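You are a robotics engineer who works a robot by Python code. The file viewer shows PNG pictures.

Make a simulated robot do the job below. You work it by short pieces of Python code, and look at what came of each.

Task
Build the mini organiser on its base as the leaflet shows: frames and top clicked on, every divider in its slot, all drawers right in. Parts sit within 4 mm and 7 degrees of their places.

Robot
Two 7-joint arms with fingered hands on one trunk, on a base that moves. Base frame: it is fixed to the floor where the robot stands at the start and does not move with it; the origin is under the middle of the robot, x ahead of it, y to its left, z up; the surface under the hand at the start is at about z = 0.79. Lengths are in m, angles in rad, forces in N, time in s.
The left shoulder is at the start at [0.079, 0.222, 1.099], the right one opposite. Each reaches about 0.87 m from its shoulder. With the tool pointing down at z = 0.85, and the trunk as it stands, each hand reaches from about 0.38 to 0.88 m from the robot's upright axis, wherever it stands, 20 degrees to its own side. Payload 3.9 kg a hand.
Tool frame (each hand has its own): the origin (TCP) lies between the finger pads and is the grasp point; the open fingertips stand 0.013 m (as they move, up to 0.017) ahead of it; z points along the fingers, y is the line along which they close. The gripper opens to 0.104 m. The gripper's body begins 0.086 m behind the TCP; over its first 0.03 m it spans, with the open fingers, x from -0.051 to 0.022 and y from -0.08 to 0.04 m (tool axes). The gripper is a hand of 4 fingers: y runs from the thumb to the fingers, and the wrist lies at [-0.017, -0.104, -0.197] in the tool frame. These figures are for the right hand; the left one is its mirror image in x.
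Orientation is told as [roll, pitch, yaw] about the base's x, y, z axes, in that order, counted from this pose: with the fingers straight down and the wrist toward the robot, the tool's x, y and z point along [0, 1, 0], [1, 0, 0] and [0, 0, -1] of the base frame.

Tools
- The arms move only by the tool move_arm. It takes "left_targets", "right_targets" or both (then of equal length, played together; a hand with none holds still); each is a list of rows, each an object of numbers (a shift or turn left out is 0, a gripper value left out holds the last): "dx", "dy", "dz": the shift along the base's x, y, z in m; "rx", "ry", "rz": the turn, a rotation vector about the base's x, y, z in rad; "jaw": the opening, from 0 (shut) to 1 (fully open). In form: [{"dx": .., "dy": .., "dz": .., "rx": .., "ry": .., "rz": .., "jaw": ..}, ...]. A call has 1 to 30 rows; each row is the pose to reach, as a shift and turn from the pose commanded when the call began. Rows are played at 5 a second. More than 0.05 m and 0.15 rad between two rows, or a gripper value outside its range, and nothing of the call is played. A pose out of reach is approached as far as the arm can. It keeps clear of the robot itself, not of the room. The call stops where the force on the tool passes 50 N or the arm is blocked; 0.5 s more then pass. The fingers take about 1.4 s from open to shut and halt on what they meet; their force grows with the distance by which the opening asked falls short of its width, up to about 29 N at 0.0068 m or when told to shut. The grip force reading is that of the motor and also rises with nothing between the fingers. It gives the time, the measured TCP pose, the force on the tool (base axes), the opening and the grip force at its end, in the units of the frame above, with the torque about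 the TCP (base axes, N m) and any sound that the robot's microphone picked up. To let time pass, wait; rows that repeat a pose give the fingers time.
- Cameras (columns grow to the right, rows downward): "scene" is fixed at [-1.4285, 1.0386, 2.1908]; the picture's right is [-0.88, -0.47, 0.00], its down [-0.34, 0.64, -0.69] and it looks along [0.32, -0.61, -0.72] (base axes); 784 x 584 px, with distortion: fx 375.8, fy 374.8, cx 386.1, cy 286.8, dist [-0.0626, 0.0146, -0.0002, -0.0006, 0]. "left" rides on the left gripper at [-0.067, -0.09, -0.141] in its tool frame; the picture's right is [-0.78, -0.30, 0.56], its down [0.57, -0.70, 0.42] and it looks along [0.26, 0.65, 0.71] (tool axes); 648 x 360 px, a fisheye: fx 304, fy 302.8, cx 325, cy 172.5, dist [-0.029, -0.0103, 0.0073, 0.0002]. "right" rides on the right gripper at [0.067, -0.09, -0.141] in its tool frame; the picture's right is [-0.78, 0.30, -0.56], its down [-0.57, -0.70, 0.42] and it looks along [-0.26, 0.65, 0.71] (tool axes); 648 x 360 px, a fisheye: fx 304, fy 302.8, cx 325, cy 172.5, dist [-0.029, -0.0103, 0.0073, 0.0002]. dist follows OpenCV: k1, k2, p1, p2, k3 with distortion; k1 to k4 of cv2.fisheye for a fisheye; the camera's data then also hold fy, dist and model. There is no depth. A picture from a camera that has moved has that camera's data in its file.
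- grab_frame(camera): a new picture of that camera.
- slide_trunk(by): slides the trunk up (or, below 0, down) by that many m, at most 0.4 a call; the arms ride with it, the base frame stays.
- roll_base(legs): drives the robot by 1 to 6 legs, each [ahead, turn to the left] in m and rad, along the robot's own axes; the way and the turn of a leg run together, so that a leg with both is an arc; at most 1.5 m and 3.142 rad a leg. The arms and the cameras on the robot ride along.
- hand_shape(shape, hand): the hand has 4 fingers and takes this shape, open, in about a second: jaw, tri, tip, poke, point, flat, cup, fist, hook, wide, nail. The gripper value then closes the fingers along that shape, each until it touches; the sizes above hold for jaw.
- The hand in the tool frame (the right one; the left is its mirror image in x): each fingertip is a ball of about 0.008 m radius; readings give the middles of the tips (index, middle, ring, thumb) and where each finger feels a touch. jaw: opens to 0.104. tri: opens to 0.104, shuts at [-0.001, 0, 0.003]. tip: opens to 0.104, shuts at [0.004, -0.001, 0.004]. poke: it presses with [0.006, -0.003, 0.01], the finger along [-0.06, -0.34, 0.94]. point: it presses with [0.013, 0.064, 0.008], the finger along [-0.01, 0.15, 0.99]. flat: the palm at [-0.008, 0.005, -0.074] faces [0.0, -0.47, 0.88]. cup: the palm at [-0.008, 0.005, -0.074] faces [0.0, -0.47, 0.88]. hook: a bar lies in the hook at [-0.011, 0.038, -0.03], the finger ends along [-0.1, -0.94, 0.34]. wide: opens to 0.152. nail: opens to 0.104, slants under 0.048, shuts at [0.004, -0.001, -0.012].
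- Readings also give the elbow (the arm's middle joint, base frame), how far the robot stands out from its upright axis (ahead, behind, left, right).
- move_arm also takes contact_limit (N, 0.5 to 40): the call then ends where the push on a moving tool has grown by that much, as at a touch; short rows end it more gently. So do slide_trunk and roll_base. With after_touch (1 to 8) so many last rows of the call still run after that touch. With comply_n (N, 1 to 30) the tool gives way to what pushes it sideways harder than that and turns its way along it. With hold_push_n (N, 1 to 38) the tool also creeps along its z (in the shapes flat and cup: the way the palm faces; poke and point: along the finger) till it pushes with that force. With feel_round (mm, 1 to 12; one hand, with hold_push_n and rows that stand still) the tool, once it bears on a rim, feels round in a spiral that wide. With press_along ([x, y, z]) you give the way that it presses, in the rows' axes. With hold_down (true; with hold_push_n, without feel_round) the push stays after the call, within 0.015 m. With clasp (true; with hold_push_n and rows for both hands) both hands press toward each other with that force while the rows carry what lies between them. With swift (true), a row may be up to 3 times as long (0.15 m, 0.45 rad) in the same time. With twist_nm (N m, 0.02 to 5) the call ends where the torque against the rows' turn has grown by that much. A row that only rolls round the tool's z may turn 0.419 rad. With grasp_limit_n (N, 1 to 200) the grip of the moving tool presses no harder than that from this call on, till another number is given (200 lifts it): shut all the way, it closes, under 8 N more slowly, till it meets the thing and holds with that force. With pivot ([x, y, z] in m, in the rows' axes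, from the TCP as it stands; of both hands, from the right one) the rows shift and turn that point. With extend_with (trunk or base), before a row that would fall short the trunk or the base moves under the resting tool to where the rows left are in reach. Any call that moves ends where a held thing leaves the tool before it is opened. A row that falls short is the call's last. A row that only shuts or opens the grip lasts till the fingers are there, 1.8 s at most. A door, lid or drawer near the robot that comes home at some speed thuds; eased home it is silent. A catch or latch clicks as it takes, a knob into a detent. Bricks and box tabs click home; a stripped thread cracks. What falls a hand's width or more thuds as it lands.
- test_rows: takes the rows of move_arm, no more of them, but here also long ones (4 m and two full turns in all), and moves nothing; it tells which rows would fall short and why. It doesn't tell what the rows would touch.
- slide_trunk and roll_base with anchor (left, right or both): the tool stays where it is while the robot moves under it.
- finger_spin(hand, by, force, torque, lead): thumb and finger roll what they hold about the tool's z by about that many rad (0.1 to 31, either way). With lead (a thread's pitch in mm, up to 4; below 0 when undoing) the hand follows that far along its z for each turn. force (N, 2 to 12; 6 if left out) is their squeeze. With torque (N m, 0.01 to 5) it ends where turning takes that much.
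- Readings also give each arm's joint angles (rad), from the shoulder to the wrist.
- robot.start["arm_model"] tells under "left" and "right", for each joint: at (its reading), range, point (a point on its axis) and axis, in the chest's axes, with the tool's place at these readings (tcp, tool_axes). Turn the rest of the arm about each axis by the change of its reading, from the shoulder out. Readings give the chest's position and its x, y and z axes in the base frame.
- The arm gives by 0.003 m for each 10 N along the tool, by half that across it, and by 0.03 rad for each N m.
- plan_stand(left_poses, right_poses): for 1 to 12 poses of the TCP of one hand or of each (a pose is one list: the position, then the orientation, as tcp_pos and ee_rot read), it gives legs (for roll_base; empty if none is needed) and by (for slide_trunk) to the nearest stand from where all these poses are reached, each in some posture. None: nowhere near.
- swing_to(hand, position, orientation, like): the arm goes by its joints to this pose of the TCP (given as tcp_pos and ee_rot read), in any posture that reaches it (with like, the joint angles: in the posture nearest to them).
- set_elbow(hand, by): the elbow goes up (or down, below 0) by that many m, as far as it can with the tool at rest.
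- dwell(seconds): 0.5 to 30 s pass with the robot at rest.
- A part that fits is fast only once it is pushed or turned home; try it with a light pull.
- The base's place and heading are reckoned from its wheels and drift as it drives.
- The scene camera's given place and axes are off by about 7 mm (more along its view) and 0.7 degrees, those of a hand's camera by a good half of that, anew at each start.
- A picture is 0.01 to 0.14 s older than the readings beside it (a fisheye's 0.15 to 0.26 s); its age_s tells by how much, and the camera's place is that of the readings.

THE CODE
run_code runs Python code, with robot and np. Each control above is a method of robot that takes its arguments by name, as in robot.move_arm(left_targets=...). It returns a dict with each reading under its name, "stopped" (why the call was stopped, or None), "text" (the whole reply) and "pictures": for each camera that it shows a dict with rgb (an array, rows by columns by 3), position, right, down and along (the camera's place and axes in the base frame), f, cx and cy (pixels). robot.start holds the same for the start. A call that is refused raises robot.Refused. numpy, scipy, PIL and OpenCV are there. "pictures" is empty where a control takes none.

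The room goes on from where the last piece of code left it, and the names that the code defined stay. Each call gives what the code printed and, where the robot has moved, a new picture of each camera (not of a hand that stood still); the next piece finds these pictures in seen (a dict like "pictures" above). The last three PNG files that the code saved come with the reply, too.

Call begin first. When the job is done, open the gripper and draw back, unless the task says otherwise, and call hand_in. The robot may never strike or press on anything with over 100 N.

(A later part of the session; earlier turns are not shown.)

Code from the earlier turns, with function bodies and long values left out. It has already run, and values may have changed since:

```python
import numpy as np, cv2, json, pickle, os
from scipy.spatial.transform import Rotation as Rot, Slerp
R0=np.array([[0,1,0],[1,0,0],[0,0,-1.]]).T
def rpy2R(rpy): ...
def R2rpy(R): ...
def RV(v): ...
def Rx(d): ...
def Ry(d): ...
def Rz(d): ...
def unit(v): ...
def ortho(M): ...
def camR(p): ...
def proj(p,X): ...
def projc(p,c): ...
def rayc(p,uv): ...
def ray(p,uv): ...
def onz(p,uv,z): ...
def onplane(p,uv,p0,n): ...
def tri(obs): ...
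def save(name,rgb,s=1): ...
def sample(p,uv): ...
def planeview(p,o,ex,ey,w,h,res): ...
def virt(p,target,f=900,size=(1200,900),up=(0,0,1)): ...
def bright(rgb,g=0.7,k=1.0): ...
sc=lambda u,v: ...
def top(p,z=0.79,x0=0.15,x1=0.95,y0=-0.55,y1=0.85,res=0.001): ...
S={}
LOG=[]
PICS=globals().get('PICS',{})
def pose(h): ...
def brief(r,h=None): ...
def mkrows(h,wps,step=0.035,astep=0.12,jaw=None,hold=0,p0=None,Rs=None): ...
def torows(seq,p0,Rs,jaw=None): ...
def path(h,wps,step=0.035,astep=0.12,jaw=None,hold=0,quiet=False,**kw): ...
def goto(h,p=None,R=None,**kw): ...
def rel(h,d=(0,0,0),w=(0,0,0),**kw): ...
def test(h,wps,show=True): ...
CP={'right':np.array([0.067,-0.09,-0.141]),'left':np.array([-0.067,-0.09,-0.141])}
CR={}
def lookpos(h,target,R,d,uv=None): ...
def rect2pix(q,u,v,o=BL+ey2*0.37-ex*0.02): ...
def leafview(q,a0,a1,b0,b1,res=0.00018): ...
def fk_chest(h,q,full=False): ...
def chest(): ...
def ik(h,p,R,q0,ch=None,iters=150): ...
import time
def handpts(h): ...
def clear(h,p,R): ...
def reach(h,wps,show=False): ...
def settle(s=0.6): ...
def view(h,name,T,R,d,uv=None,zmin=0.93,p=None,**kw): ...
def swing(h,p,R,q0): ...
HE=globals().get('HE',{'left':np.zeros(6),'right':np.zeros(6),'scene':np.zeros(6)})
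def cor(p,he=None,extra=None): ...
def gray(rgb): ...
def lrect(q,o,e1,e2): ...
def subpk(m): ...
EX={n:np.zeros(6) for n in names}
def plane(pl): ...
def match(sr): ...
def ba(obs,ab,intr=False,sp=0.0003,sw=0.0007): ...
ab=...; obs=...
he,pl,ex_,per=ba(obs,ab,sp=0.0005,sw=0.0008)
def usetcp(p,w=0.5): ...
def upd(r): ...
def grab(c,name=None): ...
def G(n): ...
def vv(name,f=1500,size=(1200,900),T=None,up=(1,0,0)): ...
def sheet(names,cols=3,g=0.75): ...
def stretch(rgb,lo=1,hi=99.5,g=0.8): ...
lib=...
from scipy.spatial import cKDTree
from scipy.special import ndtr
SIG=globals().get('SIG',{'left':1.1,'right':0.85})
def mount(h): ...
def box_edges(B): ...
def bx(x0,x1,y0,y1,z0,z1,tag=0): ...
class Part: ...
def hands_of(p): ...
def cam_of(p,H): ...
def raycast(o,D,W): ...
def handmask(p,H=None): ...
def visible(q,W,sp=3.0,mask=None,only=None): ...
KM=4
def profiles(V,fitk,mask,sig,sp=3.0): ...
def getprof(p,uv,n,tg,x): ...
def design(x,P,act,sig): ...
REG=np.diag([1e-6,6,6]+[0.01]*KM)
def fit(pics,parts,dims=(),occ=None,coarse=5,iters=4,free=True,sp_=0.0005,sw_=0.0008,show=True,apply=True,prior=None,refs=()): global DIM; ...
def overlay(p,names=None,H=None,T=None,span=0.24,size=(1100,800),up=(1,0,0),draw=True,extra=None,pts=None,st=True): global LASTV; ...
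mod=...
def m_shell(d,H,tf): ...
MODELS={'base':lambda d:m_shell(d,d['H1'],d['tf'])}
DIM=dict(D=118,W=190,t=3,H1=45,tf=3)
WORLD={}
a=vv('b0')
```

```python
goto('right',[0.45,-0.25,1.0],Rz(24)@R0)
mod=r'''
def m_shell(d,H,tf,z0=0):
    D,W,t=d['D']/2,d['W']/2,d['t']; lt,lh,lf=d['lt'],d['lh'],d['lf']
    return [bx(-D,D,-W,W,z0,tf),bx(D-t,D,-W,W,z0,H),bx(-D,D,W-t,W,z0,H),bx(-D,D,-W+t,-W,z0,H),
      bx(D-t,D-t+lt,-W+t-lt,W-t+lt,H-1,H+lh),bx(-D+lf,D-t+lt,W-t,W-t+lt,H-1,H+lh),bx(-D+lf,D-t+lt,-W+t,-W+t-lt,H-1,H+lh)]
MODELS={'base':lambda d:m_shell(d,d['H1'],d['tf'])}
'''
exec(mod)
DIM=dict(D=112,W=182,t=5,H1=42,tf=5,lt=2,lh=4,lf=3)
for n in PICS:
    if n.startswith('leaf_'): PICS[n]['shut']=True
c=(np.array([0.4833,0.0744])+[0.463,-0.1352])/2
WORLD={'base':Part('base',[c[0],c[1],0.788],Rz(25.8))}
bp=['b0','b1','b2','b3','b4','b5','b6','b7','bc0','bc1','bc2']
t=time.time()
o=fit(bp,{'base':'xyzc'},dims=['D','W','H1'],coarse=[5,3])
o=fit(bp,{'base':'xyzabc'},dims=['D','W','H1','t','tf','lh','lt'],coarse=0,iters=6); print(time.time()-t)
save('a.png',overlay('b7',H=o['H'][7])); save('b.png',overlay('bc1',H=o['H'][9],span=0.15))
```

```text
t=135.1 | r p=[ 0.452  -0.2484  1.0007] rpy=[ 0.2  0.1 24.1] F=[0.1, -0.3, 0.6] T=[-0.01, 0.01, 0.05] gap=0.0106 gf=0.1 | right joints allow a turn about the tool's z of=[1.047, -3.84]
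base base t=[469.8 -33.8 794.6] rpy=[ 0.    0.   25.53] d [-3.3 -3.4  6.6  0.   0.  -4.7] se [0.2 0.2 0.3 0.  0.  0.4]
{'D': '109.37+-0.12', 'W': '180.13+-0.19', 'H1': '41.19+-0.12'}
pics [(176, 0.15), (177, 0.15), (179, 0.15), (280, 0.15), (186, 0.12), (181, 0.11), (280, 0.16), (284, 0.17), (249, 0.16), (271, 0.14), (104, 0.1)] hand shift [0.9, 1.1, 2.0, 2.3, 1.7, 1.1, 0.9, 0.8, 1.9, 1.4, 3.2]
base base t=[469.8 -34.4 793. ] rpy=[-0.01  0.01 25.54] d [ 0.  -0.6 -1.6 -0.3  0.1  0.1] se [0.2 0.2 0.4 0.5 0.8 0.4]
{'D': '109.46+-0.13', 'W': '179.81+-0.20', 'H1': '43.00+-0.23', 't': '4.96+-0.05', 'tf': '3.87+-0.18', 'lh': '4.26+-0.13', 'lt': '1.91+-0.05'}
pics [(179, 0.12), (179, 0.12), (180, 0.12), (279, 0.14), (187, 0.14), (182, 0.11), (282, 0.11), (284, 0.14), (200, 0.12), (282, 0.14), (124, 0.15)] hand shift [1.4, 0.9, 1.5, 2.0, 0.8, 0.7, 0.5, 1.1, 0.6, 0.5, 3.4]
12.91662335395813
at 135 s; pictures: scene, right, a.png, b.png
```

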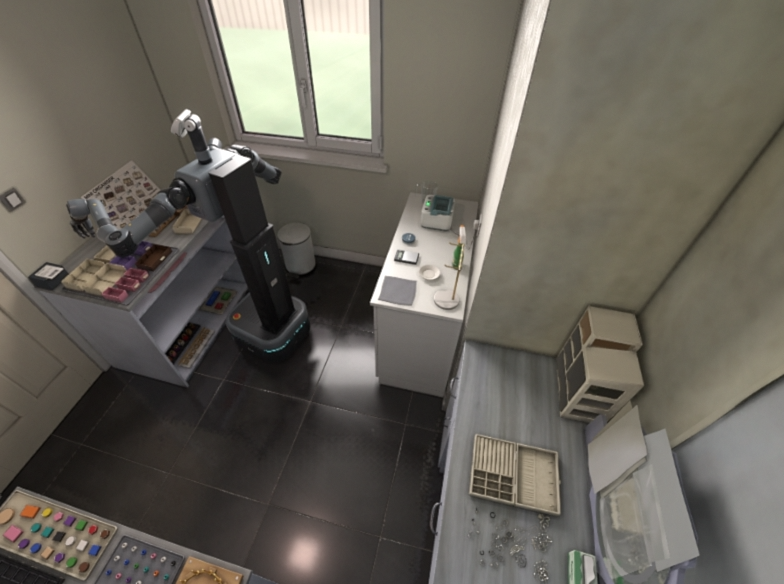

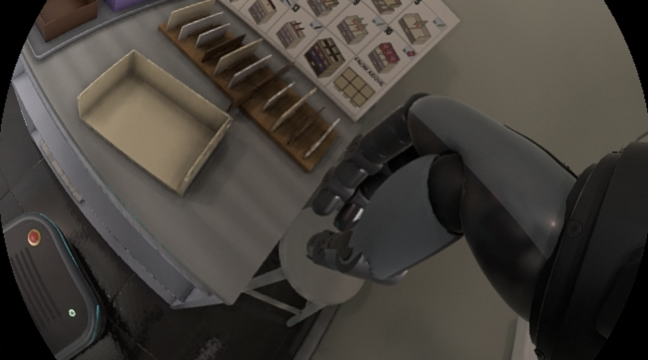

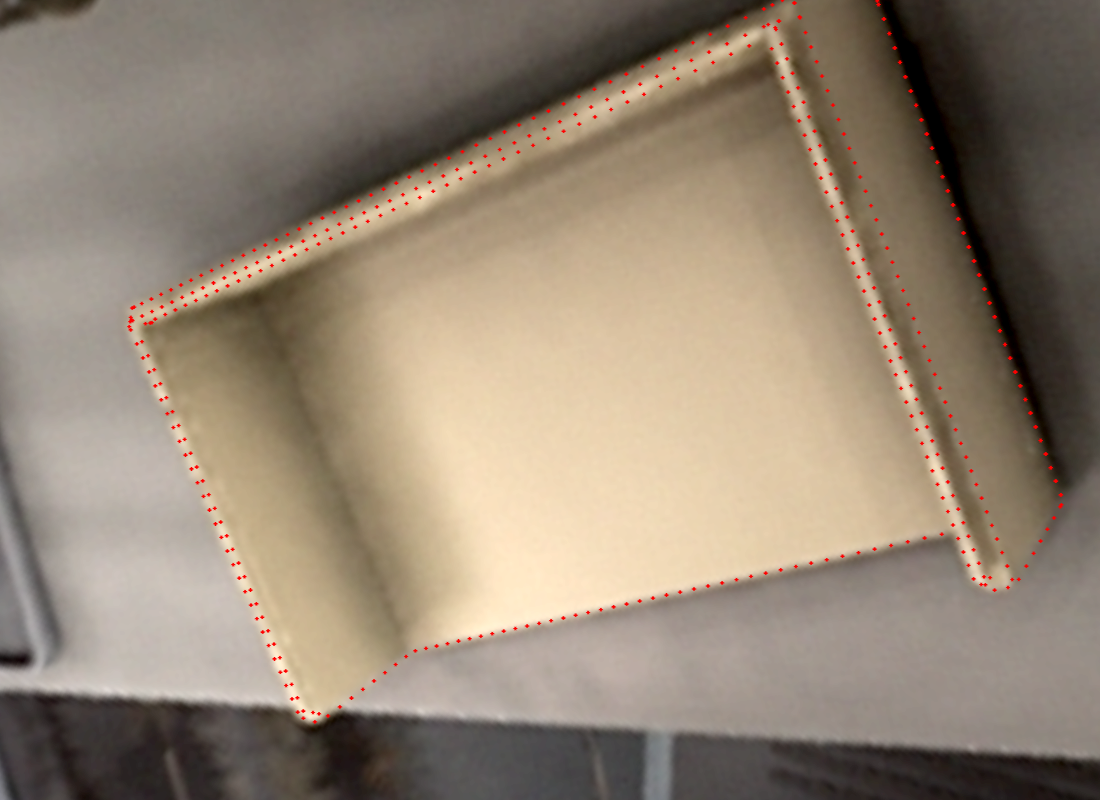

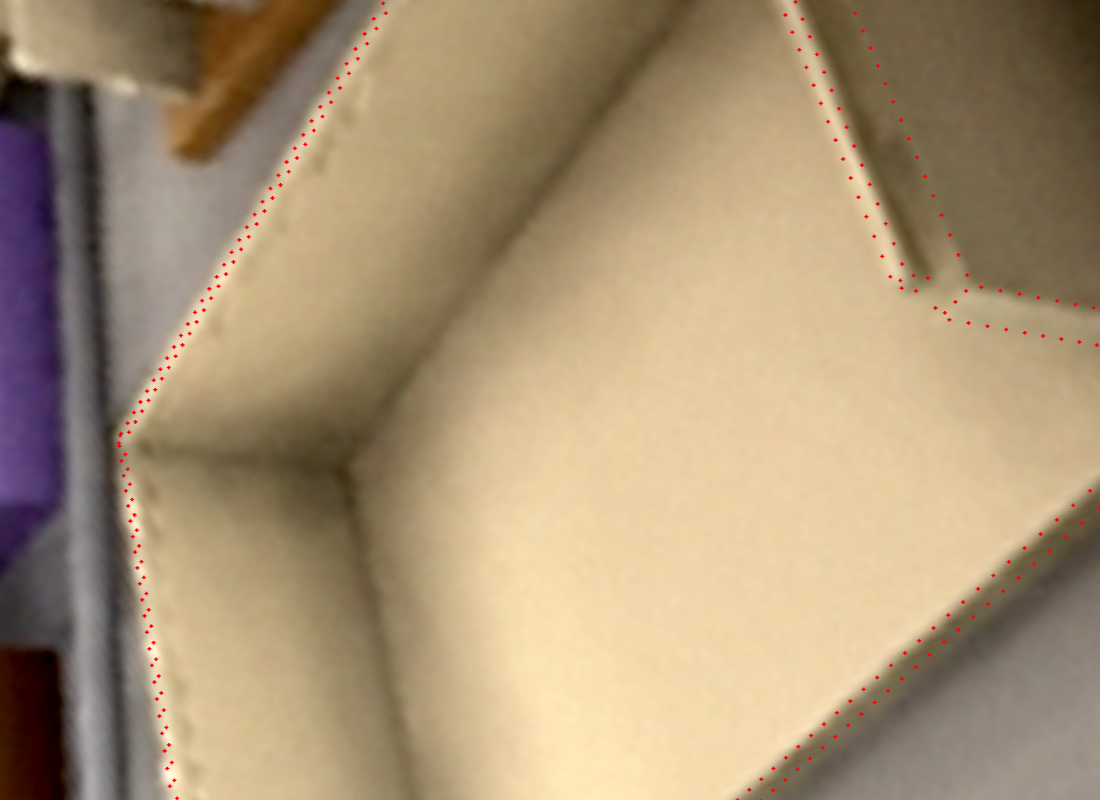

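```python
mod+=r'''
def m_drawer(d,w,h,dd):
    D,W,t=dd/2,w/2,d['dt']; hz=h*d['hzf']/100
    return [bx(-D,D,-W,W,0,2),bx(D-t,D,-W,W,0,h),bx(-D,-D+t,-W,W,0,h),bx(-D,D,W-t,W,0,h),bx(-D,D,-W+t,-W,0,h),
      bx(-D-d['hl'],-D,-d['hw']/2,d['hw']/2,hz-d['hh']/2,hz+d['hh']/2,1)]
MODELS['brown']=lambda d:m_drawer(d,d['bw'],d['bh'],d['bd'])
MODELS['purple']=lambda d:m_drawer(d,d['uw'],d['uh'],d['ud'])
MODELS['pink']=lambda d:m_drawer(d,d['kw'],d['kh'],d['kd'])
MODELS['f2']=lambda d:m_shell(d,d['H2'],d['tf2'])
MODELS['f3']=lambda d:m_shell(d,d['H3'],d['tf2'])
def m_top(d):
    D,W,t,H=d['D']/2,d['W']/2,d['t'],d['H4']
    return [bx(-D,D,-W,W,0,d['tf2']),bx(D-t,D,-W,W,0,H),bx(-D,-D+t,-W,W,0,H),bx(-D,D,W-t,W,0,H),bx(-D,D,-W+t,-W,0,H)]
MODELS['top']=m_top
'''
exec(mod)
def rect(name,f,pts,z):
    X=onz(vv(name,f),np.array(pts,float),z); return X
def show(nm,X):
    e=np.roll(X,-1,0)-X; print(nm,np.round(X[:,:2]*1000).tolist(),np.round(np.linalg.norm(e,axis=1)*1000,1),np.round(np.degrees(np.arctan2(e[:,1],e[:,0])),1))
for z in(0.828,0.835):
    show('brown',rect('t3',1100,[(460,688),(398,368),(888,277),(985,565)],z))
    show('brown',rect('br0',1400,[(0,397),(877,237),(1085,720)],z))
show('puA',rect('t3',1100,[(657,217),(877,180),(825,0)],0.832))
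show('puB',rect('t3',1100,[(238,5),(268,265),(510,238)],0.832))
show('k1',rect('t3',1100,[(157,762),(118,415),(287,385),(355,722)],0.832))
show('k2',rect('t2',1100,[(780,822),(685,475),(840,443),(947,778)],0.832))
show('k3',rect('t2',1100,[(493,835),(432,483),(592,452),(670,793)],0.832))
show('f2',rect('t2',1100,[(398,110),(900,22),(1003,300)],0.842))
show('f3',rect('t1',1100,[(315,252),(835,152),(948,435)],0.842))
show('top',rect('tp0',1400,[(85,868),(12,187),(893,180),(1043,675)],0.825))
```

```text
brown [[320.0, 352.0], [420.0, 376.0], [458.0, 213.0], [359.0, 190.0]] [102.5 167.1 101.7 166.7] [  13.2  -76.7 -167.   103.6]
brown [[419.0, 379.0], [459.0, 215.0], [359.0, 192.0]] [168.9 102.8 196.9] [ -76.  -166.6   72.5]
brown [[319.0, 352.0], [417.0, 375.0], [455.0, 216.0], [358.0, 193.0]] [100.3 163.5  99.6 163.1] [  13.2  -76.7 -167.   103.6]
brown [[414.0, 376.0], [454.0, 217.0], [357.0, 194.0]] [163.4  99.5 190.5] [ -76.  -166.6   72.5]
puA [[476.0, 293.0], [493.0, 216.0], [568.0, 229.0]] [ 79.   75.8 112.1] [-76.9  10.3 145.6]
puB [[552.0, 438.0], [453.0, 419.0], [466.0, 341.0]] [101.5  78.2 129.7] [-169.   -80.4   48. ]
k1 [[299.0, 435.0], [400.0, 458.0], [412.0, 409.0], [310.0, 381.0]] [104.1  50.7 105.2  54.5] [  13.2  -77.2 -164.7  101.7]
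k2 [[284.0, 500.0], [385.0, 525.0], [396.0, 476.0], [296.0, 452.0]] [104.   50.1 103.2  50. ] [  13.5  -77.3 -166.5  103.7]
k3 [[281.0, 581.0], [382.0, 602.0], [392.0, 553.0], [292.0, 531.0]] [103.3  49.8 102.9  50.6] [  12.   -77.8 -167.5  102.7]
f2 [[507.0, 618.0], [547.0, 447.0], [442.0, 423.0]] [175.6 108.3 205.6] [ -76.6 -167.1   71.6]
f3 [[635.0, 652.0], [677.0, 481.0], [572.0, 455.0]] [176.6 107.3 207.4] [ -76.5 -166.    72.3]
top [[578.0, 425.0], [684.0, 450.0], [727.0, 277.0], [620.0, 252.0]] [109.5 178.6 110.2 178.3] [  13.2  -76.1 -166.9  103.7]
at 135 s; pictures: none, as the robot has not moved
```

```python
DIM.update(D=110,W=180,t=5,H1=43,tf=4,lt=2,lh=4,dt=2.5,hzf=55,hl=14,hw=28,hh=6,bw=166,bh=36,bd=102,uw=78,uh=36,ud=102,kw=50,kh=36,kd=102,H2=43,H3=43,tf2=6,H4=28)
ZT=0.796
def mk(kind,x,y,yaw,z=ZT): return Part(kind,[x/1000,y/1000,z],Rz(yaw))
WORLD['brown']=mk('brown',388.5,283.5,13.3)
WORLD['puA']=mk('purple',484.5+50*np.cos(np.radians(12.5)),254.5+50*np.sin(np.radians(12.5)),12.5)
WORLD['puB']=mk('purple',509,389.5,190.5)
WORLD['k1']=mk('pink',355,421,13.5); WORLD['k2']=mk('pink',340,488,13.5); WORLD['k3']=mk('pink',337,567,192.3)
WORLD['f2']=mk('f2',474.5,520.5,13.2); WORLD['f3']=mk('f3',603.5,553.5,13.7); WORLD['top']=mk('top',652,351,13.6)
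lp=['t0','t1','t2','t3','br0','br1','pu0','tp0','tp1','f20','f30','s_l']
P9=['brown','puA','puB','k1','k2','k3','f2','f3','top']
t=time.time()
o=fit(lp,{n:'xyzc' for n in P9},dims=['bh','uh','kh','H2','H3','H4','hzf'],coarse=[5,3],iters=2)
o=fit(lp,{n:'xyzc' for n in P9},dims=['bh','uh','kh','H2','H3','H4','hzf','bw','bd','uw','ud','kw','kd','dt','hl','hw','hh','tf2'],coarse=3,iters=4); print(time.time()-t)
save('a.png',overlay('t3',H=o['H'][3],T=[0.43,0.34,0.81],span=0.36,size=(1300,950))); save('b.png',overlay('t1',H=o['H'][1],T=[0.57,0.50,0.81],span=0.36,size=(1300,950)))
```

```text
brown brown t=[389.4 286.5 795.5] rpy=[ 0.    0.   13.62] d [ 0.9  3.  -0.5  0.   0.   5.6] se [0.2 0.2 0.3 0.  0.  0.5]
puA purple t=[533.4 271.5 801.1] rpy=[ 0.    0.   13.51] d [ 0.1  6.1  5.1  0.   0.  17.6] se [0.2 0.2 0.3 0.  0.  0.7]
puB purple t=[507.8 392.5 799.2] rpy=[   0.      0.   -169.29] d [-1.2  3.   3.2  0.   0.   3.7] se [0.2 0.1 0.3 0.  0.  0.6]
k1 pink t=[355.9 424.6 797. ] rpy=[ 0.    0.   13.72] d [0.9 3.6 1.  0.  0.  3.8] se [0.2 0.2 0.2 0.  0.  0.6]
k2 pink t=[340.  490.5 796.6] rpy=[ 0.    0.   13.74] d [0.  2.5 0.6 0.  0.  4.2] se [0.2 0.2 0.2 0.  0.  0.7]
k3 pink t=[336.2 569.1 796.1] rpy=[   0.     0.  -167.1] d [-0.8  2.1  0.1  0.   0.  10.5] se [0.2 0.2 0.3 0.  0.  1. ]
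f2 f2 t=[472.3 524.9 795.6] rpy=[ 0.    0.   13.65] d [-2.2  4.4 -0.4  0.   0.   7.9] se [0.2 0.2 0.2 0.  0.  0.5]
f3 f3 t=[601.7 556.2 797.5] rpy=[ 0.    0.   13.66] d [-1.8  2.7  1.5  0.   0.  -0.8] se [0.2 0.2 0.3 0.  0.  0.5]
top top t=[652.1 349.7 801.1] rpy=[ 0.    0.   13.59] d [ 0.1 -1.3  5.1  0.   0.  -0.1] se [0.2 0.2 0.2 0.  0.  0.4]
{'bh': '37.09+-0.28', 'uh': '34.00+-0.25', 'kh': '35.55+-0.15', 'H2': '45.46+-0.15', 'H3': '44.23+-0.18', 'H4': '23.37+-0.10', 'hzf': '52.44+-0.52'}
pics [(858, 0.17), (787, 0.16), (722, 0.13), (835, 0.16), (765, 0.19), (730, 0.21), (845, 0.17), (948, 0.15), (788, 0.19), (988, 0.14), (569, 0.15), (472, 0.18)] hand shift [1.4, 0.5, 1.3, 1.8, 2.9, 1.0, 1.0, 1.4, 1.1, 0.8, 1.7, 1.9]
brown brown t=[388.8 285.8 793.7] rpy=[ 0.    0.   13.64] d [-0.6 -0.7 -1.8  0.   0.   0.3] se [0.2 0.2 0.3 0.  0.  0.5]
puA purple t=[534.5 270.1 796.5] rpy=[ 0.    0.   13.66] d [ 1.1 -1.4 -4.5  0.   0.   2.5] se [0.2 0.2 0.3 0.  0.  0.5]
puB purple t=[508.9 393.2 796.6] rpy=[   0.      0.   -169.33] d [ 1.1  0.7 -2.6  0.   0.  -0.6] se [0.2 0.1 0.3 0.  0.  0.5]
k1 pink t=[355.2 424.9 795.2] rpy=[ 0.    0.   13.68] d [-0.7  0.3 -1.8  0.   0.  -0.7] se [0.2 0.2 0.2 0.  0.  0.6]
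k2 pink t=[339.4 490.8 795.2] rpy=[ 0.   0.  13.7] d [-0.7  0.3 -1.4  0.   0.  -0.7] se [0.2 0.2 0.2 0.  0.  0.6]
k3 pink t=[335.5 569.5 794.9] rpy=[   0.      0.   -167.15] d [-0.6  0.3 -1.3  0.   0.  -1. ] se [0.2 0.2 0.3 0.  0.  1. ]
f2 f2 t=[472.7 525.1 796.5] rpy=[ 0.    0.   13.64] d [ 0.4  0.2  0.8  0.   0.  -0.2] se [0.2 0.2 0.4 0.  0.  0.5]
f3 f3 t=[602.8 556.7 796.5] rpy=[ 0.    0.   13.64] d [ 1.1  0.5 -1.   0.   0.  -0.2] se [0.2 0.2 0.3 0.  0.  0.5]
top top t=[652.6 350.  800.4] rpy=[ 0.   0.  13.6] d [ 0.5  0.2 -0.7  0.   0.   0.2] se [0.2 0.2 0.2 0.  0.  0.4]
{'bh': '37.27+-0.27', 'uh': '34.97+-0.26', 'kh': '36.39+-0.16', 'H2': '43.94+-0.36', 'H3': '44.11+-0.27', 'H4': '23.49+-0.10', 'hzf': '59.22+-0.78', 'bw': '167.24+-0.09', 'bd': '103.36+-0.07', 'uw': '79.20+-0.04', 'ud': '103.67+-0.04', 'kw': '49.79+-0.03', 'kd': '103.56+-0.07', 'dt': '2.28+-0.02', 'hl': '12.18+-0.04', 'hw': '28.06+-0.15', 'hh': '4.96+-0.40', 'tf2': '3.88+-0.40'}
pics [(850, 0.13), (772, 0.15), (731, 0.12), (810, 0.13), (775, 0.14), (708, 0.17), (850, 0.13), (939, 0.13), (798, 0.16), (960, 0.11), (548, 0.15), (461, 0.12)] hand shift [0.9, 0.3, 0.8, 1.6, 1.0, 0.4, 0.9, 0.8, 0.7, 0.9, 1.3, 0.9]
38.9350471496582
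at 135 s; pictures: a.png, b.png
```

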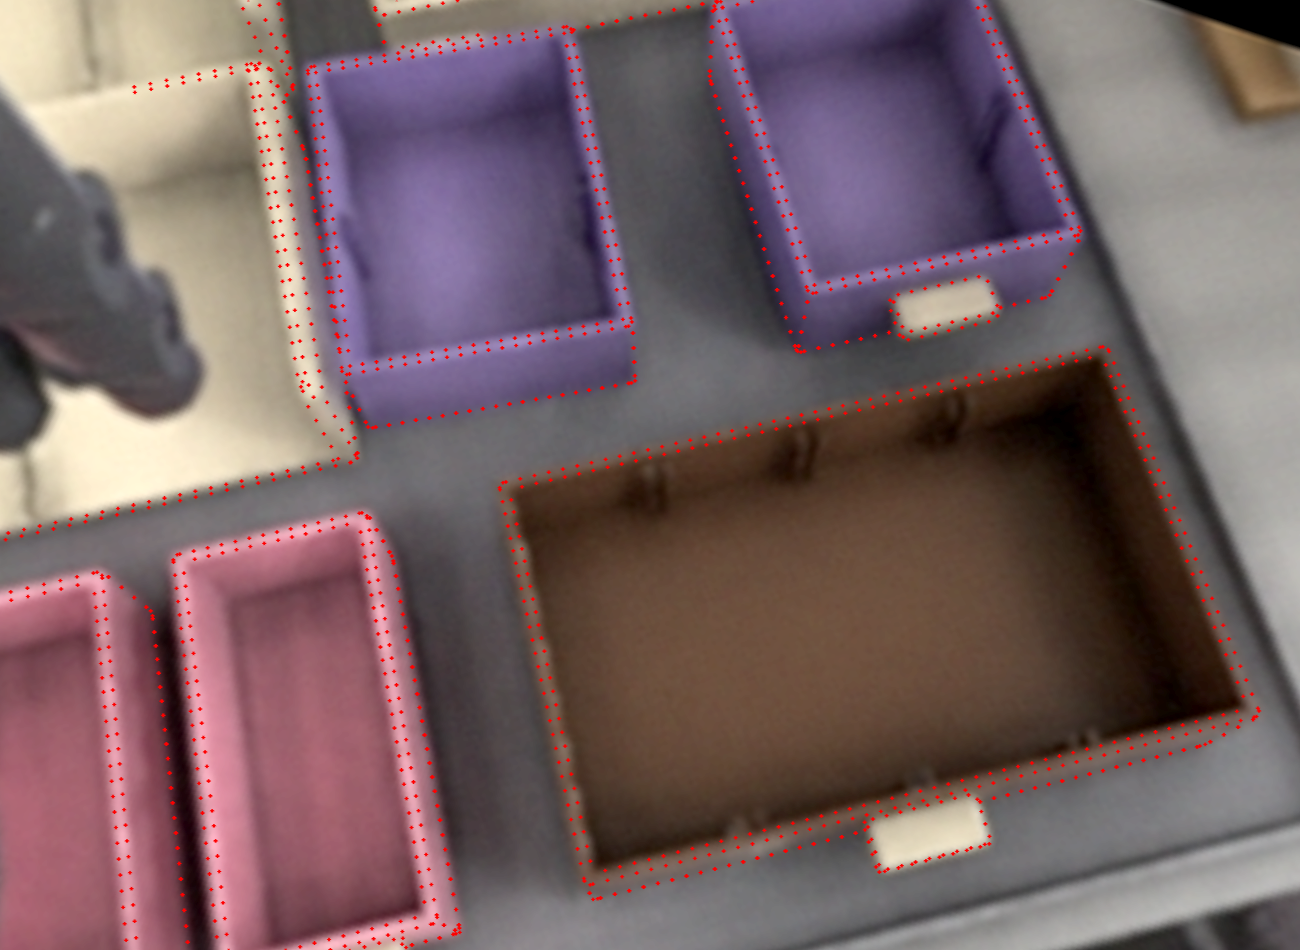

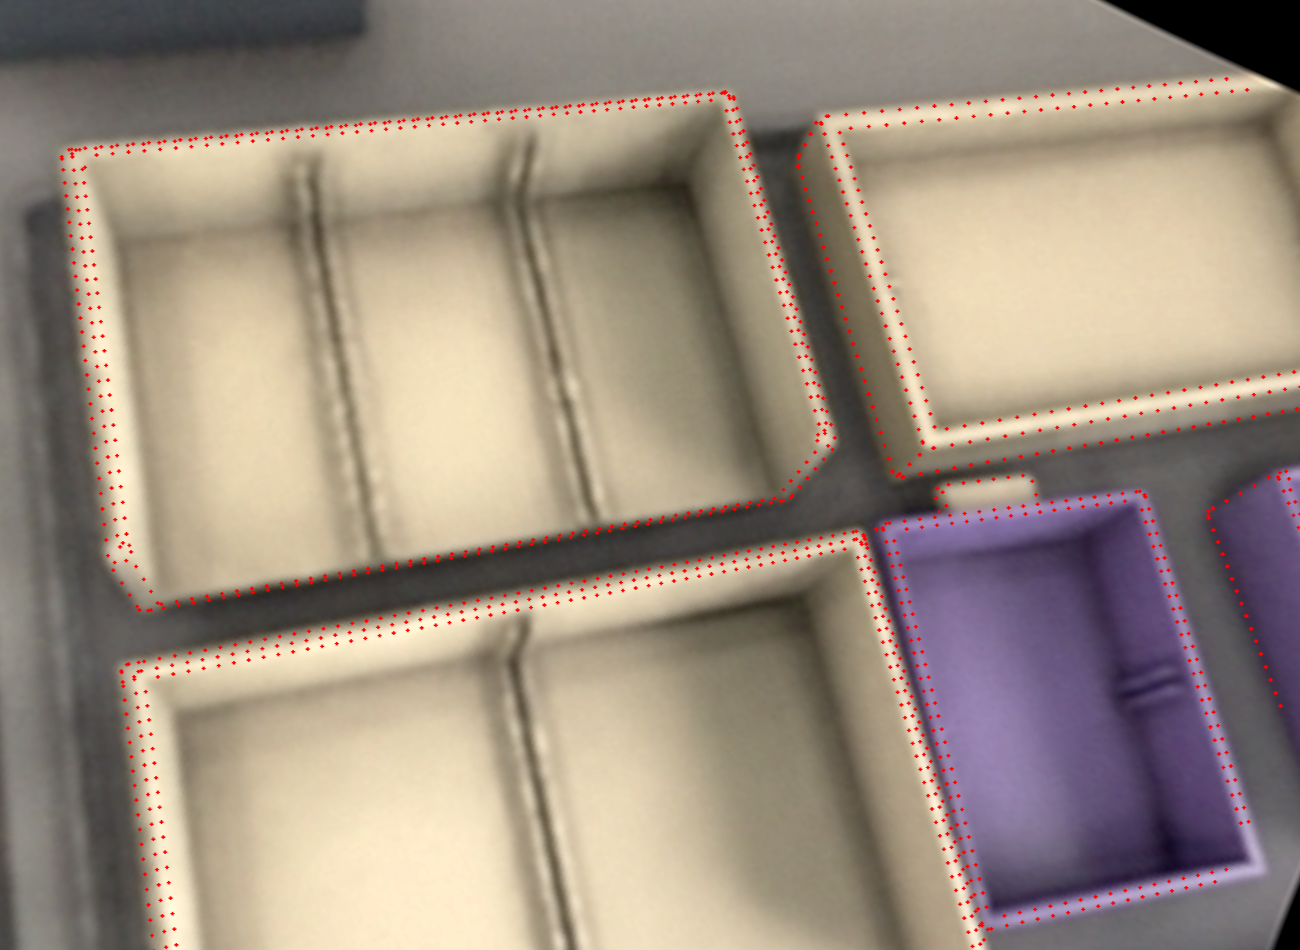

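```python
DIM.update(bd=103.5,ud=103.5,kd=103.5,bh=36,uh=36,kh=36,hl=12,hw=28,hh=5,dt=2.3)
for n in('brown','puA','puB','k1','k2','k3'): WORLD[n].t[2]=0.7953
view('right','rk5',[0.66,-0.13,0.82],Rz(14)@R0,0.26,(220,170),zmin=0.88)
view('right','rk6',[0.64,-0.03,0.82],Rz(14)@R0,0.26,(220,170),zmin=0.88)
view('right','rk7',[0.62,0.08,0.82],Rz(14)@R0,0.26,(220,170),zmin=0.88)
view('right','rk8',[0.62,0.08,0.82],Rz(60)@Ry(-15)@R0,0.27,(220,170),zmin=0.88)
view('right','rk9',[0.655,-0.09,0.82],Rz(70)@Ry(-15)@R0,0.27,(220,170),zmin=0.88)
goto('right',[0.52,-0.22,1.0],Rz(40)@R0)
TY=13.65; TX=Rz(TY)[:,0]; TYv=Rz(TY)[:,1]
def tview(n,z,c=(0.64,-0.02),w=0.42,h=0.2,res=0.0003):
    o=np.array([c[0],c[1],z])+TX*h/2+TYv*w/2
    return stretch(planeview(G(n),o,-TYv,-TX,w,h,res))
save('a.png',np.vstack([tview('rk6',0.828),tview('rk1',0.828)]))
save('b.png',stretch(vv('rk9',1500,up=(0,0,1))['rgb']))
```

```text
rk5 [ 0.6348 -0.2095  0.9025] err 0.0014 0.2 q [ 0.4  0.5 -0.4  1.7  0.5 -1.2  0.3]
rk6 [ 0.6139 -0.1107  0.9037] err 0.0012 0.3 q [ 0.4  0.4 -0.5  1.8  0.3 -1.3  0.5]
rk7 [0.5972 0.0005 0.903 ] err 0.0024 0.2 q [ 0.5  0.2 -0.7  1.7  0.1 -1.3  0.6]
rk8 [ 0.6462 -0.0188  0.8971] err 0.0017 0.5 q [ 0.6  0.5 -0.6  1.5  1.1 -0.9 -0.5]
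rk9 [ 0.6996 -0.179   0.8951] err 0.0029 0.2 q [ 0.8  0.6 -0.4  0.9  1.6 -1.2 -1.2]
t=149.3 | r p=[ 0.5162 -0.2233  1.0016] rpy=[-0.2 -0.1 40.3] F=[0.2, 0.3, 0.4] T=[0.02, -0.02, 0.0] gap=0.0106 gf=0.1 | right joints allow a turn about the tool's z of=[2.443, -3.316]
at 149 s; pictures: scene, right, a.png, b.png
```

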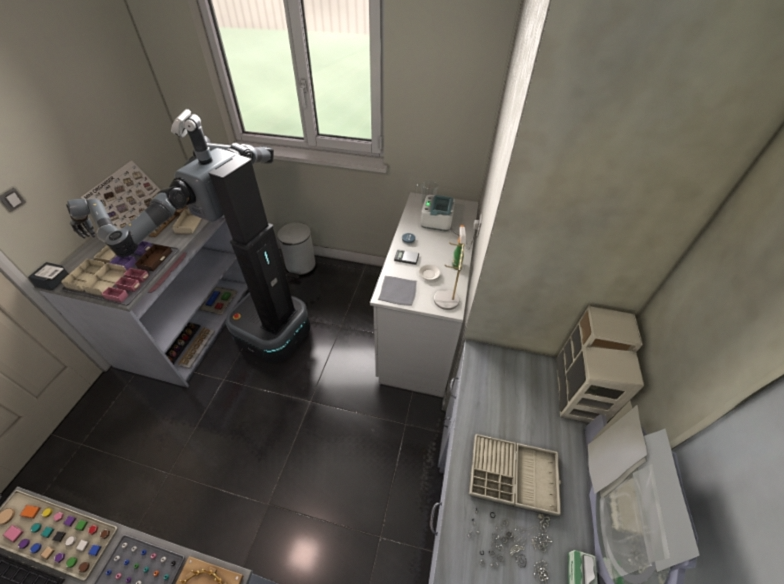

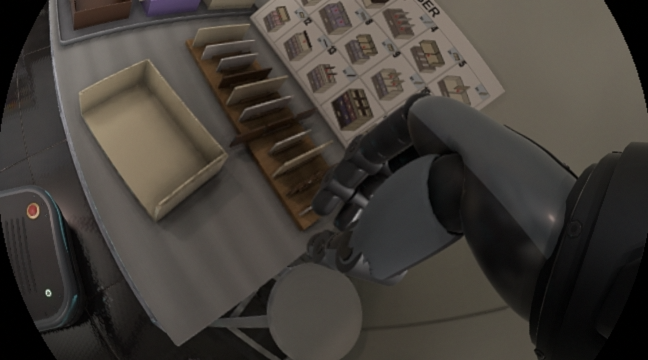

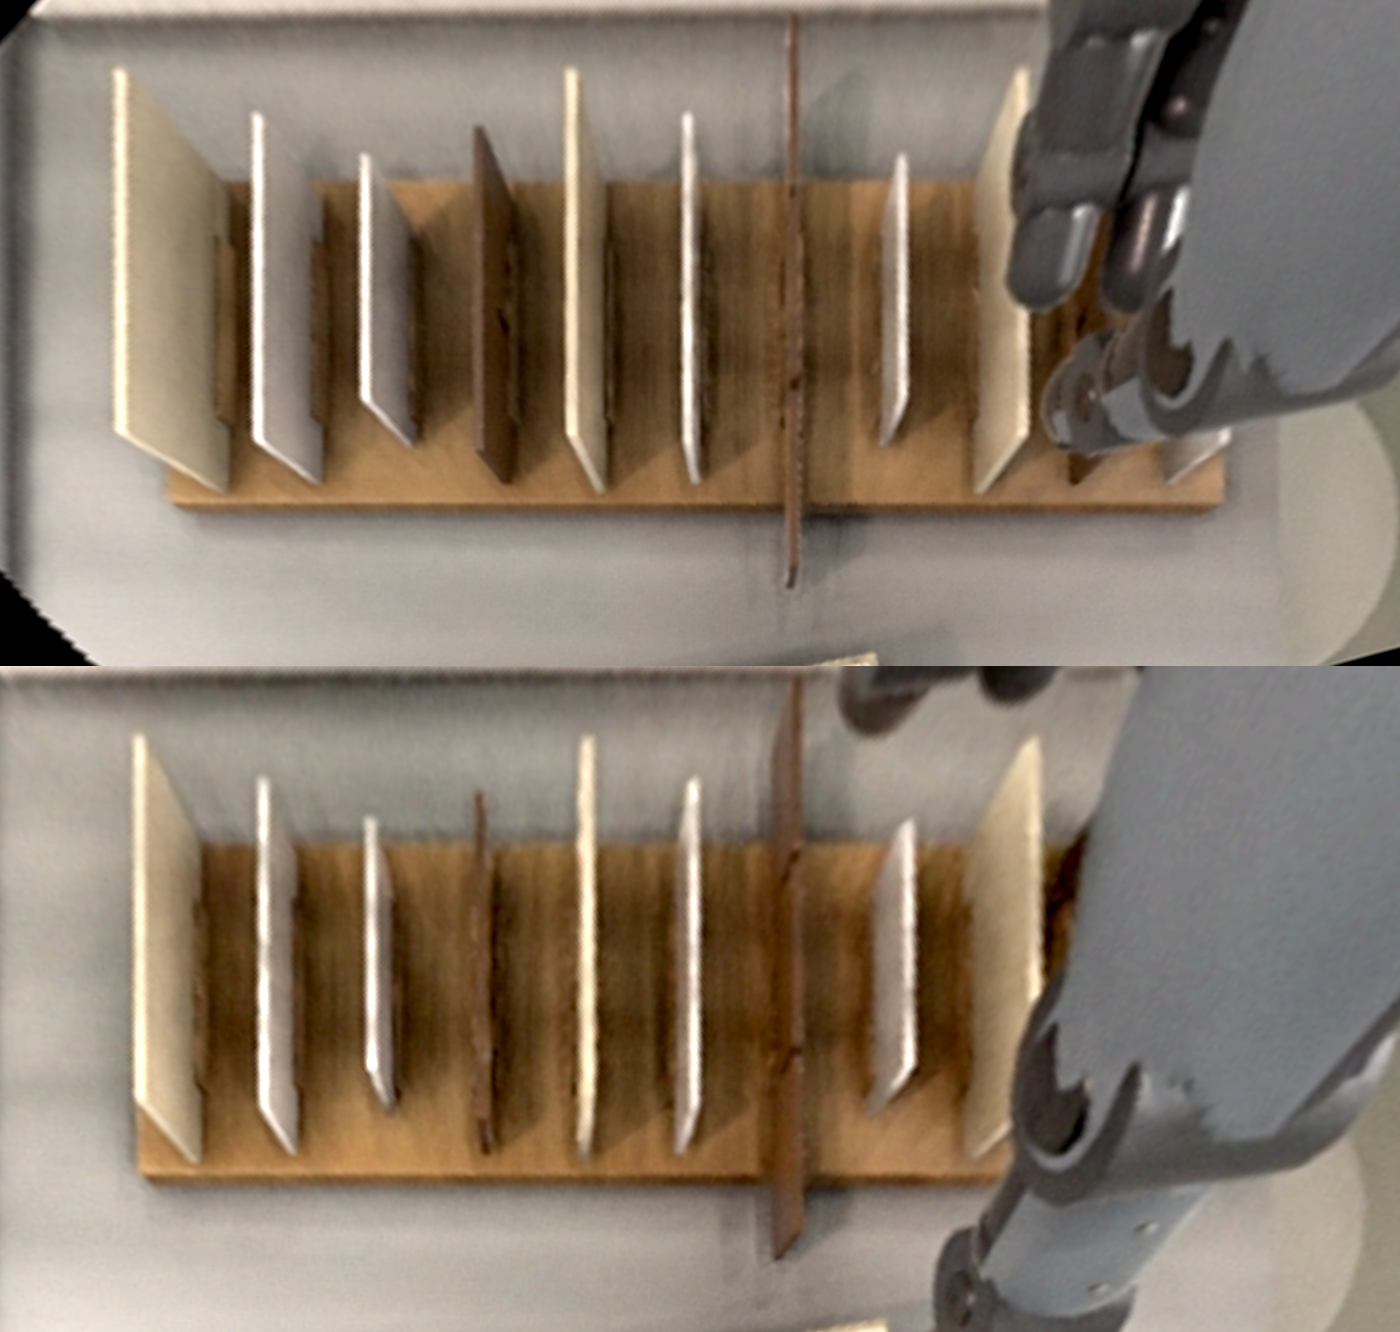

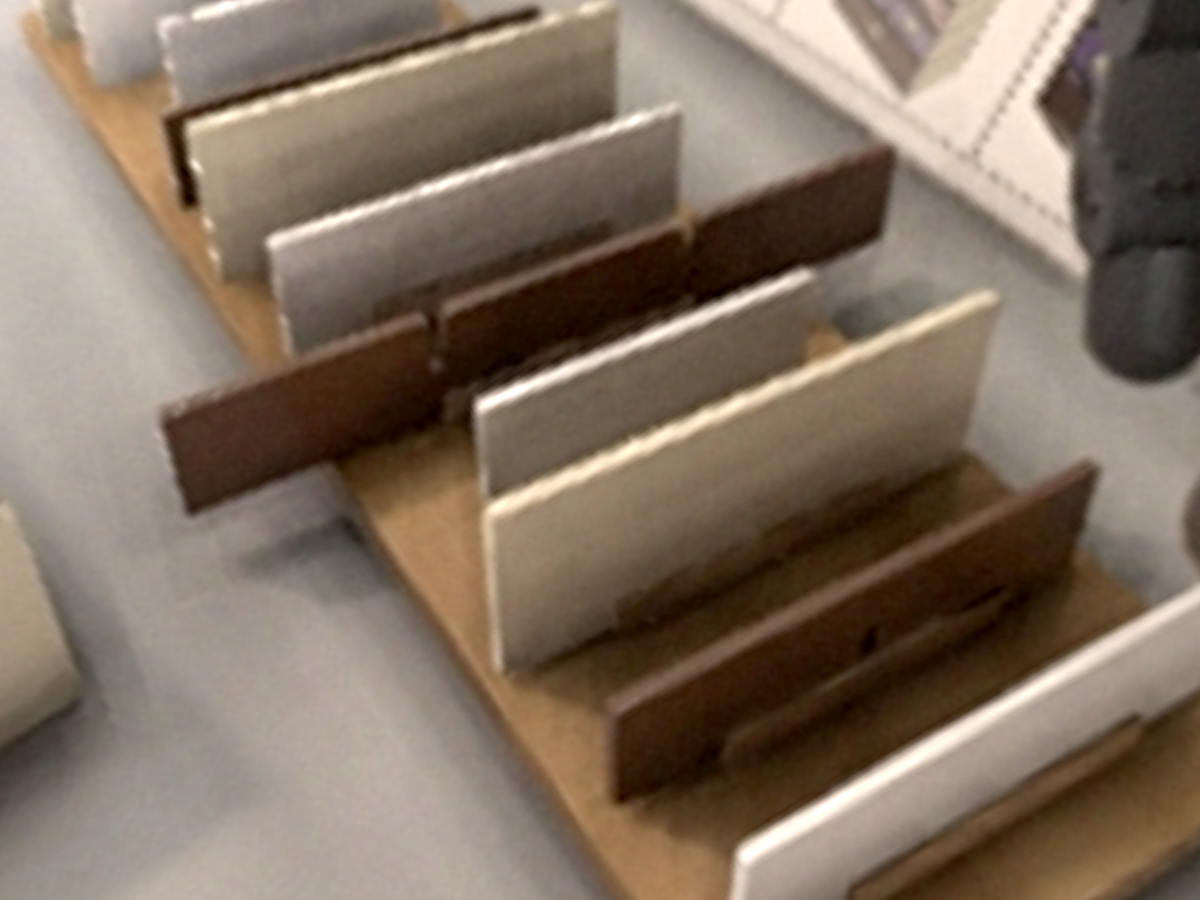

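```python
mod+=r'''
def m_plate(L,h,t): return [bx(-L/2,L/2,-t/2,t/2,0,h)]
MODELS['gl']=lambda d:m_plate(d['glL'],d['gH'],d['gT'])
MODELS['gs']=lambda d:m_plate(d['gsL'],d['gH'],d['gT'])
MODELS['pa']=lambda d:m_plate(d['paL'],d['paH'],d['paT'])
def m_bl(d):
    L,h,t,n,w=d['blL']/2,d['bH'],d['bT']/2,d['nx'],d['nw']/2
    return [bx(-L,L,-t,t,0,h/2),bx(-L,-n-w,-t,t,0,h),bx(-n+w,n-w,-t,t,0,h),bx(n+w,L,-t,t,0,h)]
def m_bs(d):
    L,h,t,w=d['bsL']/2,d['bH'],d['bT']/2,d['nw']/2
    return [bx(-L,L,-t,t,h/2,h),bx(-L,-w,-t,t,0,h),bx(w,L,-t,t,0,h)]
MODELS['bl']=m_bl; MODELS['bs']=m_bs
def m_rack(d):
    B=[bx(-d['rD']/2,d['rD']/2,-d['rW']/2,d['rW']/2,0,d['rH'])]
    for i in range(11):
        y=(5-i)*d['rS']
        B+=[bx(-d['rL']/2,d['rL']/2,y+1.8,y+3.8,0,d['rH']+d['rh']),bx(-d['rL']/2,d['rL']/2,y-1.8,y-3.8,0,d['rH']+d['rh'])]
    return B
MODELS['rack']=m_rack
'''
exec(mod)
DIM.update(glL=98,gsL=74,gH=30,gT=2.5,paL=104,paH=40,paT=3,blL=169,bsL=99,bH=20,bT=2.5,nx=28.3,nw=3.2,rD=110,rW=356,rH=5,rS=32,rL=60,rh=6)
c=np.array([0.64,-0.02,0.793])+TX*0.017+TYv*0.0035
WORLD['rack']=Part('rack',c,Rz(TY))
kinds=['pa','gl','gs','bs','pa','gl','bl','gs','pa','bs','gl']; DN=['d%d'%(i+1) for i in range(11)]
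for i,k in enumerate(kinds): WORLD[DN[i]]=Part(k,c+TYv*(5-i)*0.032+[0,0,0.005],Rz(TY))
rp=['rk0','rk1','rk2','rk5','rk6','rk7','rk8','rk9','b6']
save('a.png',np.vstack([overlay(n,DN+['rack'],T=c,span=0.42,size=(1300,600),up=TX) for n in('rk6','rk8')]))
```

```text
at 149 s; pictures: a.png
```

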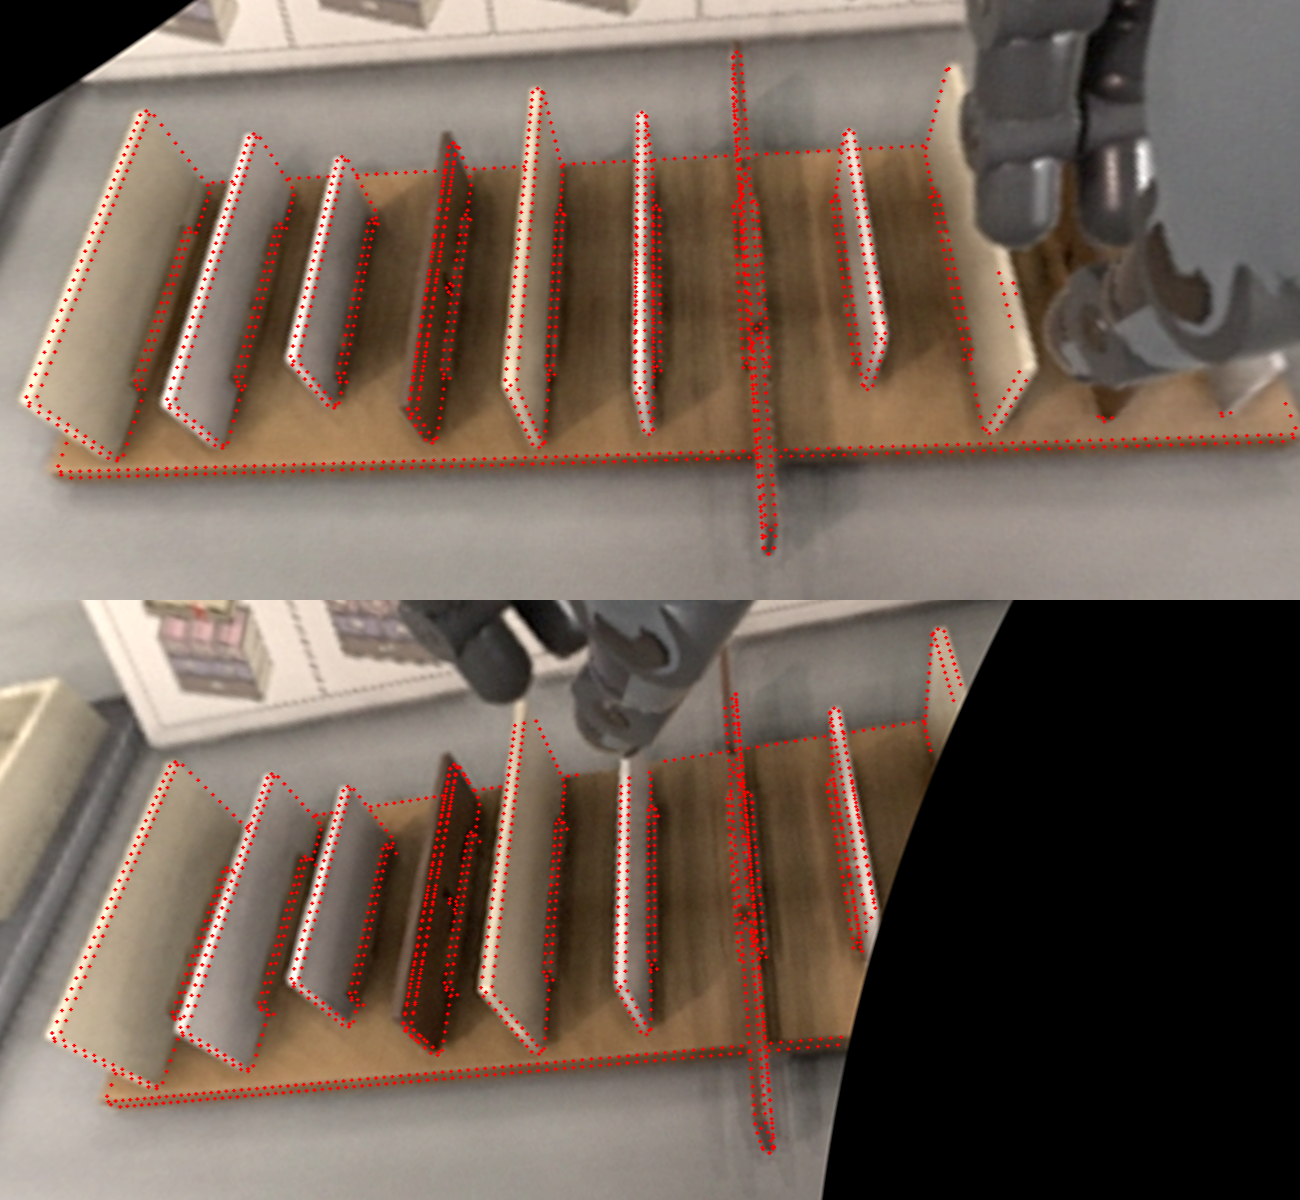

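```python
DIM.update(bH=23,rW=360)
pr={n:'xyc' for n in DN}; pr['rack']='xyzc'
o=fit(rp,pr,dims=['gH','paH','bH','rH','rW','rD','rh'],coarse=3,iters=3,occ=['base'],show=False)
pr={n:'xyzabc' for n in DN}; pr['rack']='xyzc'
o=fit(rp,pr,dims=['gH','paH','bH','rH','rW','rD','rh','glL','gsL','paL','blL','bsL','gT','paT','bT','rL'],coarse=0,iters=5,occ=['base'])
for n in DN: print(n,np.round((WORLD[n].t-WORLD['rack'].t)@WORLD['rack'].R*1000,2))
save('a.png',overlay('rk9',DN+['rack'],H=o['H'][7],T=[0.655,-0.09,0.82],span=0.24,size=(1300,900),up=(0,0,1)))
```

```text
d1 pa t=[617.6 143.3 799.4] rpy=[ 0.12  0.   13.72] d [0.  0.1 1.4 2.  0.6 0.4] se [0.2 0.2 0.3 2.6 1.7 1. ]
d2 gl t=[625.1 111.9 799.6] rpy=[-0.23  0.07 13.66] d [-0.1 -0.2  1.6 -4.1  0.2  0.4] se [0.2 0.2 0.3 3.7 1.8 0.9]
d3 gs t=[632.6  80.9 799.8] rpy=[ 0.25  0.03 13.72] d [-0.3 -0.1  1.8  4.1  1.5  0.3] se [0.3 0.3 0.3 6.4 2.8 1.3]
d4 bs t=[640.1  49.8 799.4] rpy=[ 0.39  0.23 13.84] d [-0.1 -0.1  1.4  5.7  5.5  1.9] se [0.2 0.3 0.3 7.6 2.5 1.2]
d5 pa t=[647.4  18.4 800.1] rpy=[ 0.07  0.22 13.72] d [-0.4 -0.3  2.1  0.3  4.1  0.8] se [0.2 0.2 0.3 2.2 1.5 0.7]
d6 gl t=[654.9 -12.6 800.3] rpy=[ 0.24  0.12 13.7 ] d [-0.4 -0.1  2.3  3.6  3.1  0.3] se [0.2 0.2 0.3 3.4 2.1 0.8]
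d7 bl t=[662.6 -43.6 799.8] rpy=[ 0.29  0.01 13.73] d [-0.1  0.   1.8  4.9  1.4 -0.3] se [0.2 0.2 0.2 2.9 2.2 0.6]
d8 gs t=[669.9 -74.9 800.6] rpy=[-0.11  0.07 13.77] d [-0.7 -0.2  2.6 -2.1  0.7  0.2] se [0.3 0.3 0.3 7.8 4.2 1.1]
d9 pa t=[ 677.4 -105.9  801.2] rpy=[-0.14  0.2  13.68] d [-0.5 -0.   3.2 -3.2  2.8  0.4] se [0.2 0.2 0.3 2.5 1.9 0.8]
d10 bs t=[ 685.  -137.7  798.6] rpy=[ 2.37 -0.24 13.62] d [-1.5  1.9  0.6 41.2  5.8 -4.4] se [ 0.3  0.3  0.3 11.9  5.1  2.1]
d11 gl t=[ 692.7 -168.1  800.3] rpy=[-0.32  0.2  13.72] d [-0.3  0.1  2.3 -6.2  2.  -0.5] se [0.3 0.2 0.3 3.6 2.5 0.9]
rack rack t=[656.2 -12.2 788.2] rpy=[ 0.    0.   13.64] d [0.4 0.2 0.1 0.  0.  0.2] se [0.2 0.2 0.3 0.  0.  0.4]
{'gH': '29.27+-0.22', 'paH': '39.36+-0.20', 'bH': '25.65+-0.19', 'rH': '8.59+-0.13', 'rW': '363.47+-0.19', 'rD': '110.74+-0.16', 'rh': '10.11+-0.26', 'glL': '97.59+-0.30', 'gsL': '73.33+-0.37', 'paL': '103.72+-0.18', 'blL': '168.41+-0.25', 'bsL': '98.56+-0.27', 'gT': '2.41+-0.03', 'paT': '2.89+-0.03', 'bT': '2.78+-0.05', 'rL': '61.25+-0.53'}
pics [(590, 0.09), (428, 0.09), (578, 0.11), (689, 0.09), (586, 0.09), (529, 0.09), (618, 0.09), (676, 0.14), (237, 0.11)] hand shift [0.7, 1.8, 1.1, 1.1, 0.6, 0.5, 0.7, 2.2, 1.2]
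d1 [ -0.79 160.2   11.24]
d2 [ -0.97 127.94  11.42]
d3 [-0.98 96.01 11.62]
d4 [-1.03 64.03 11.21]
d5 [-1.32 31.8  11.93]
d6 [-1.3  -0.07 12.11]
d7 [ -1.15 -32.07  11.57]
d8 [ -1.43 -64.16  12.46]
d9 [ -1.42 -96.1   12.98]
d10 [  -1.59 -128.72   10.43]
d11 [  -1.24 -160.11   12.16]
at 149 s; pictures: a.png
```

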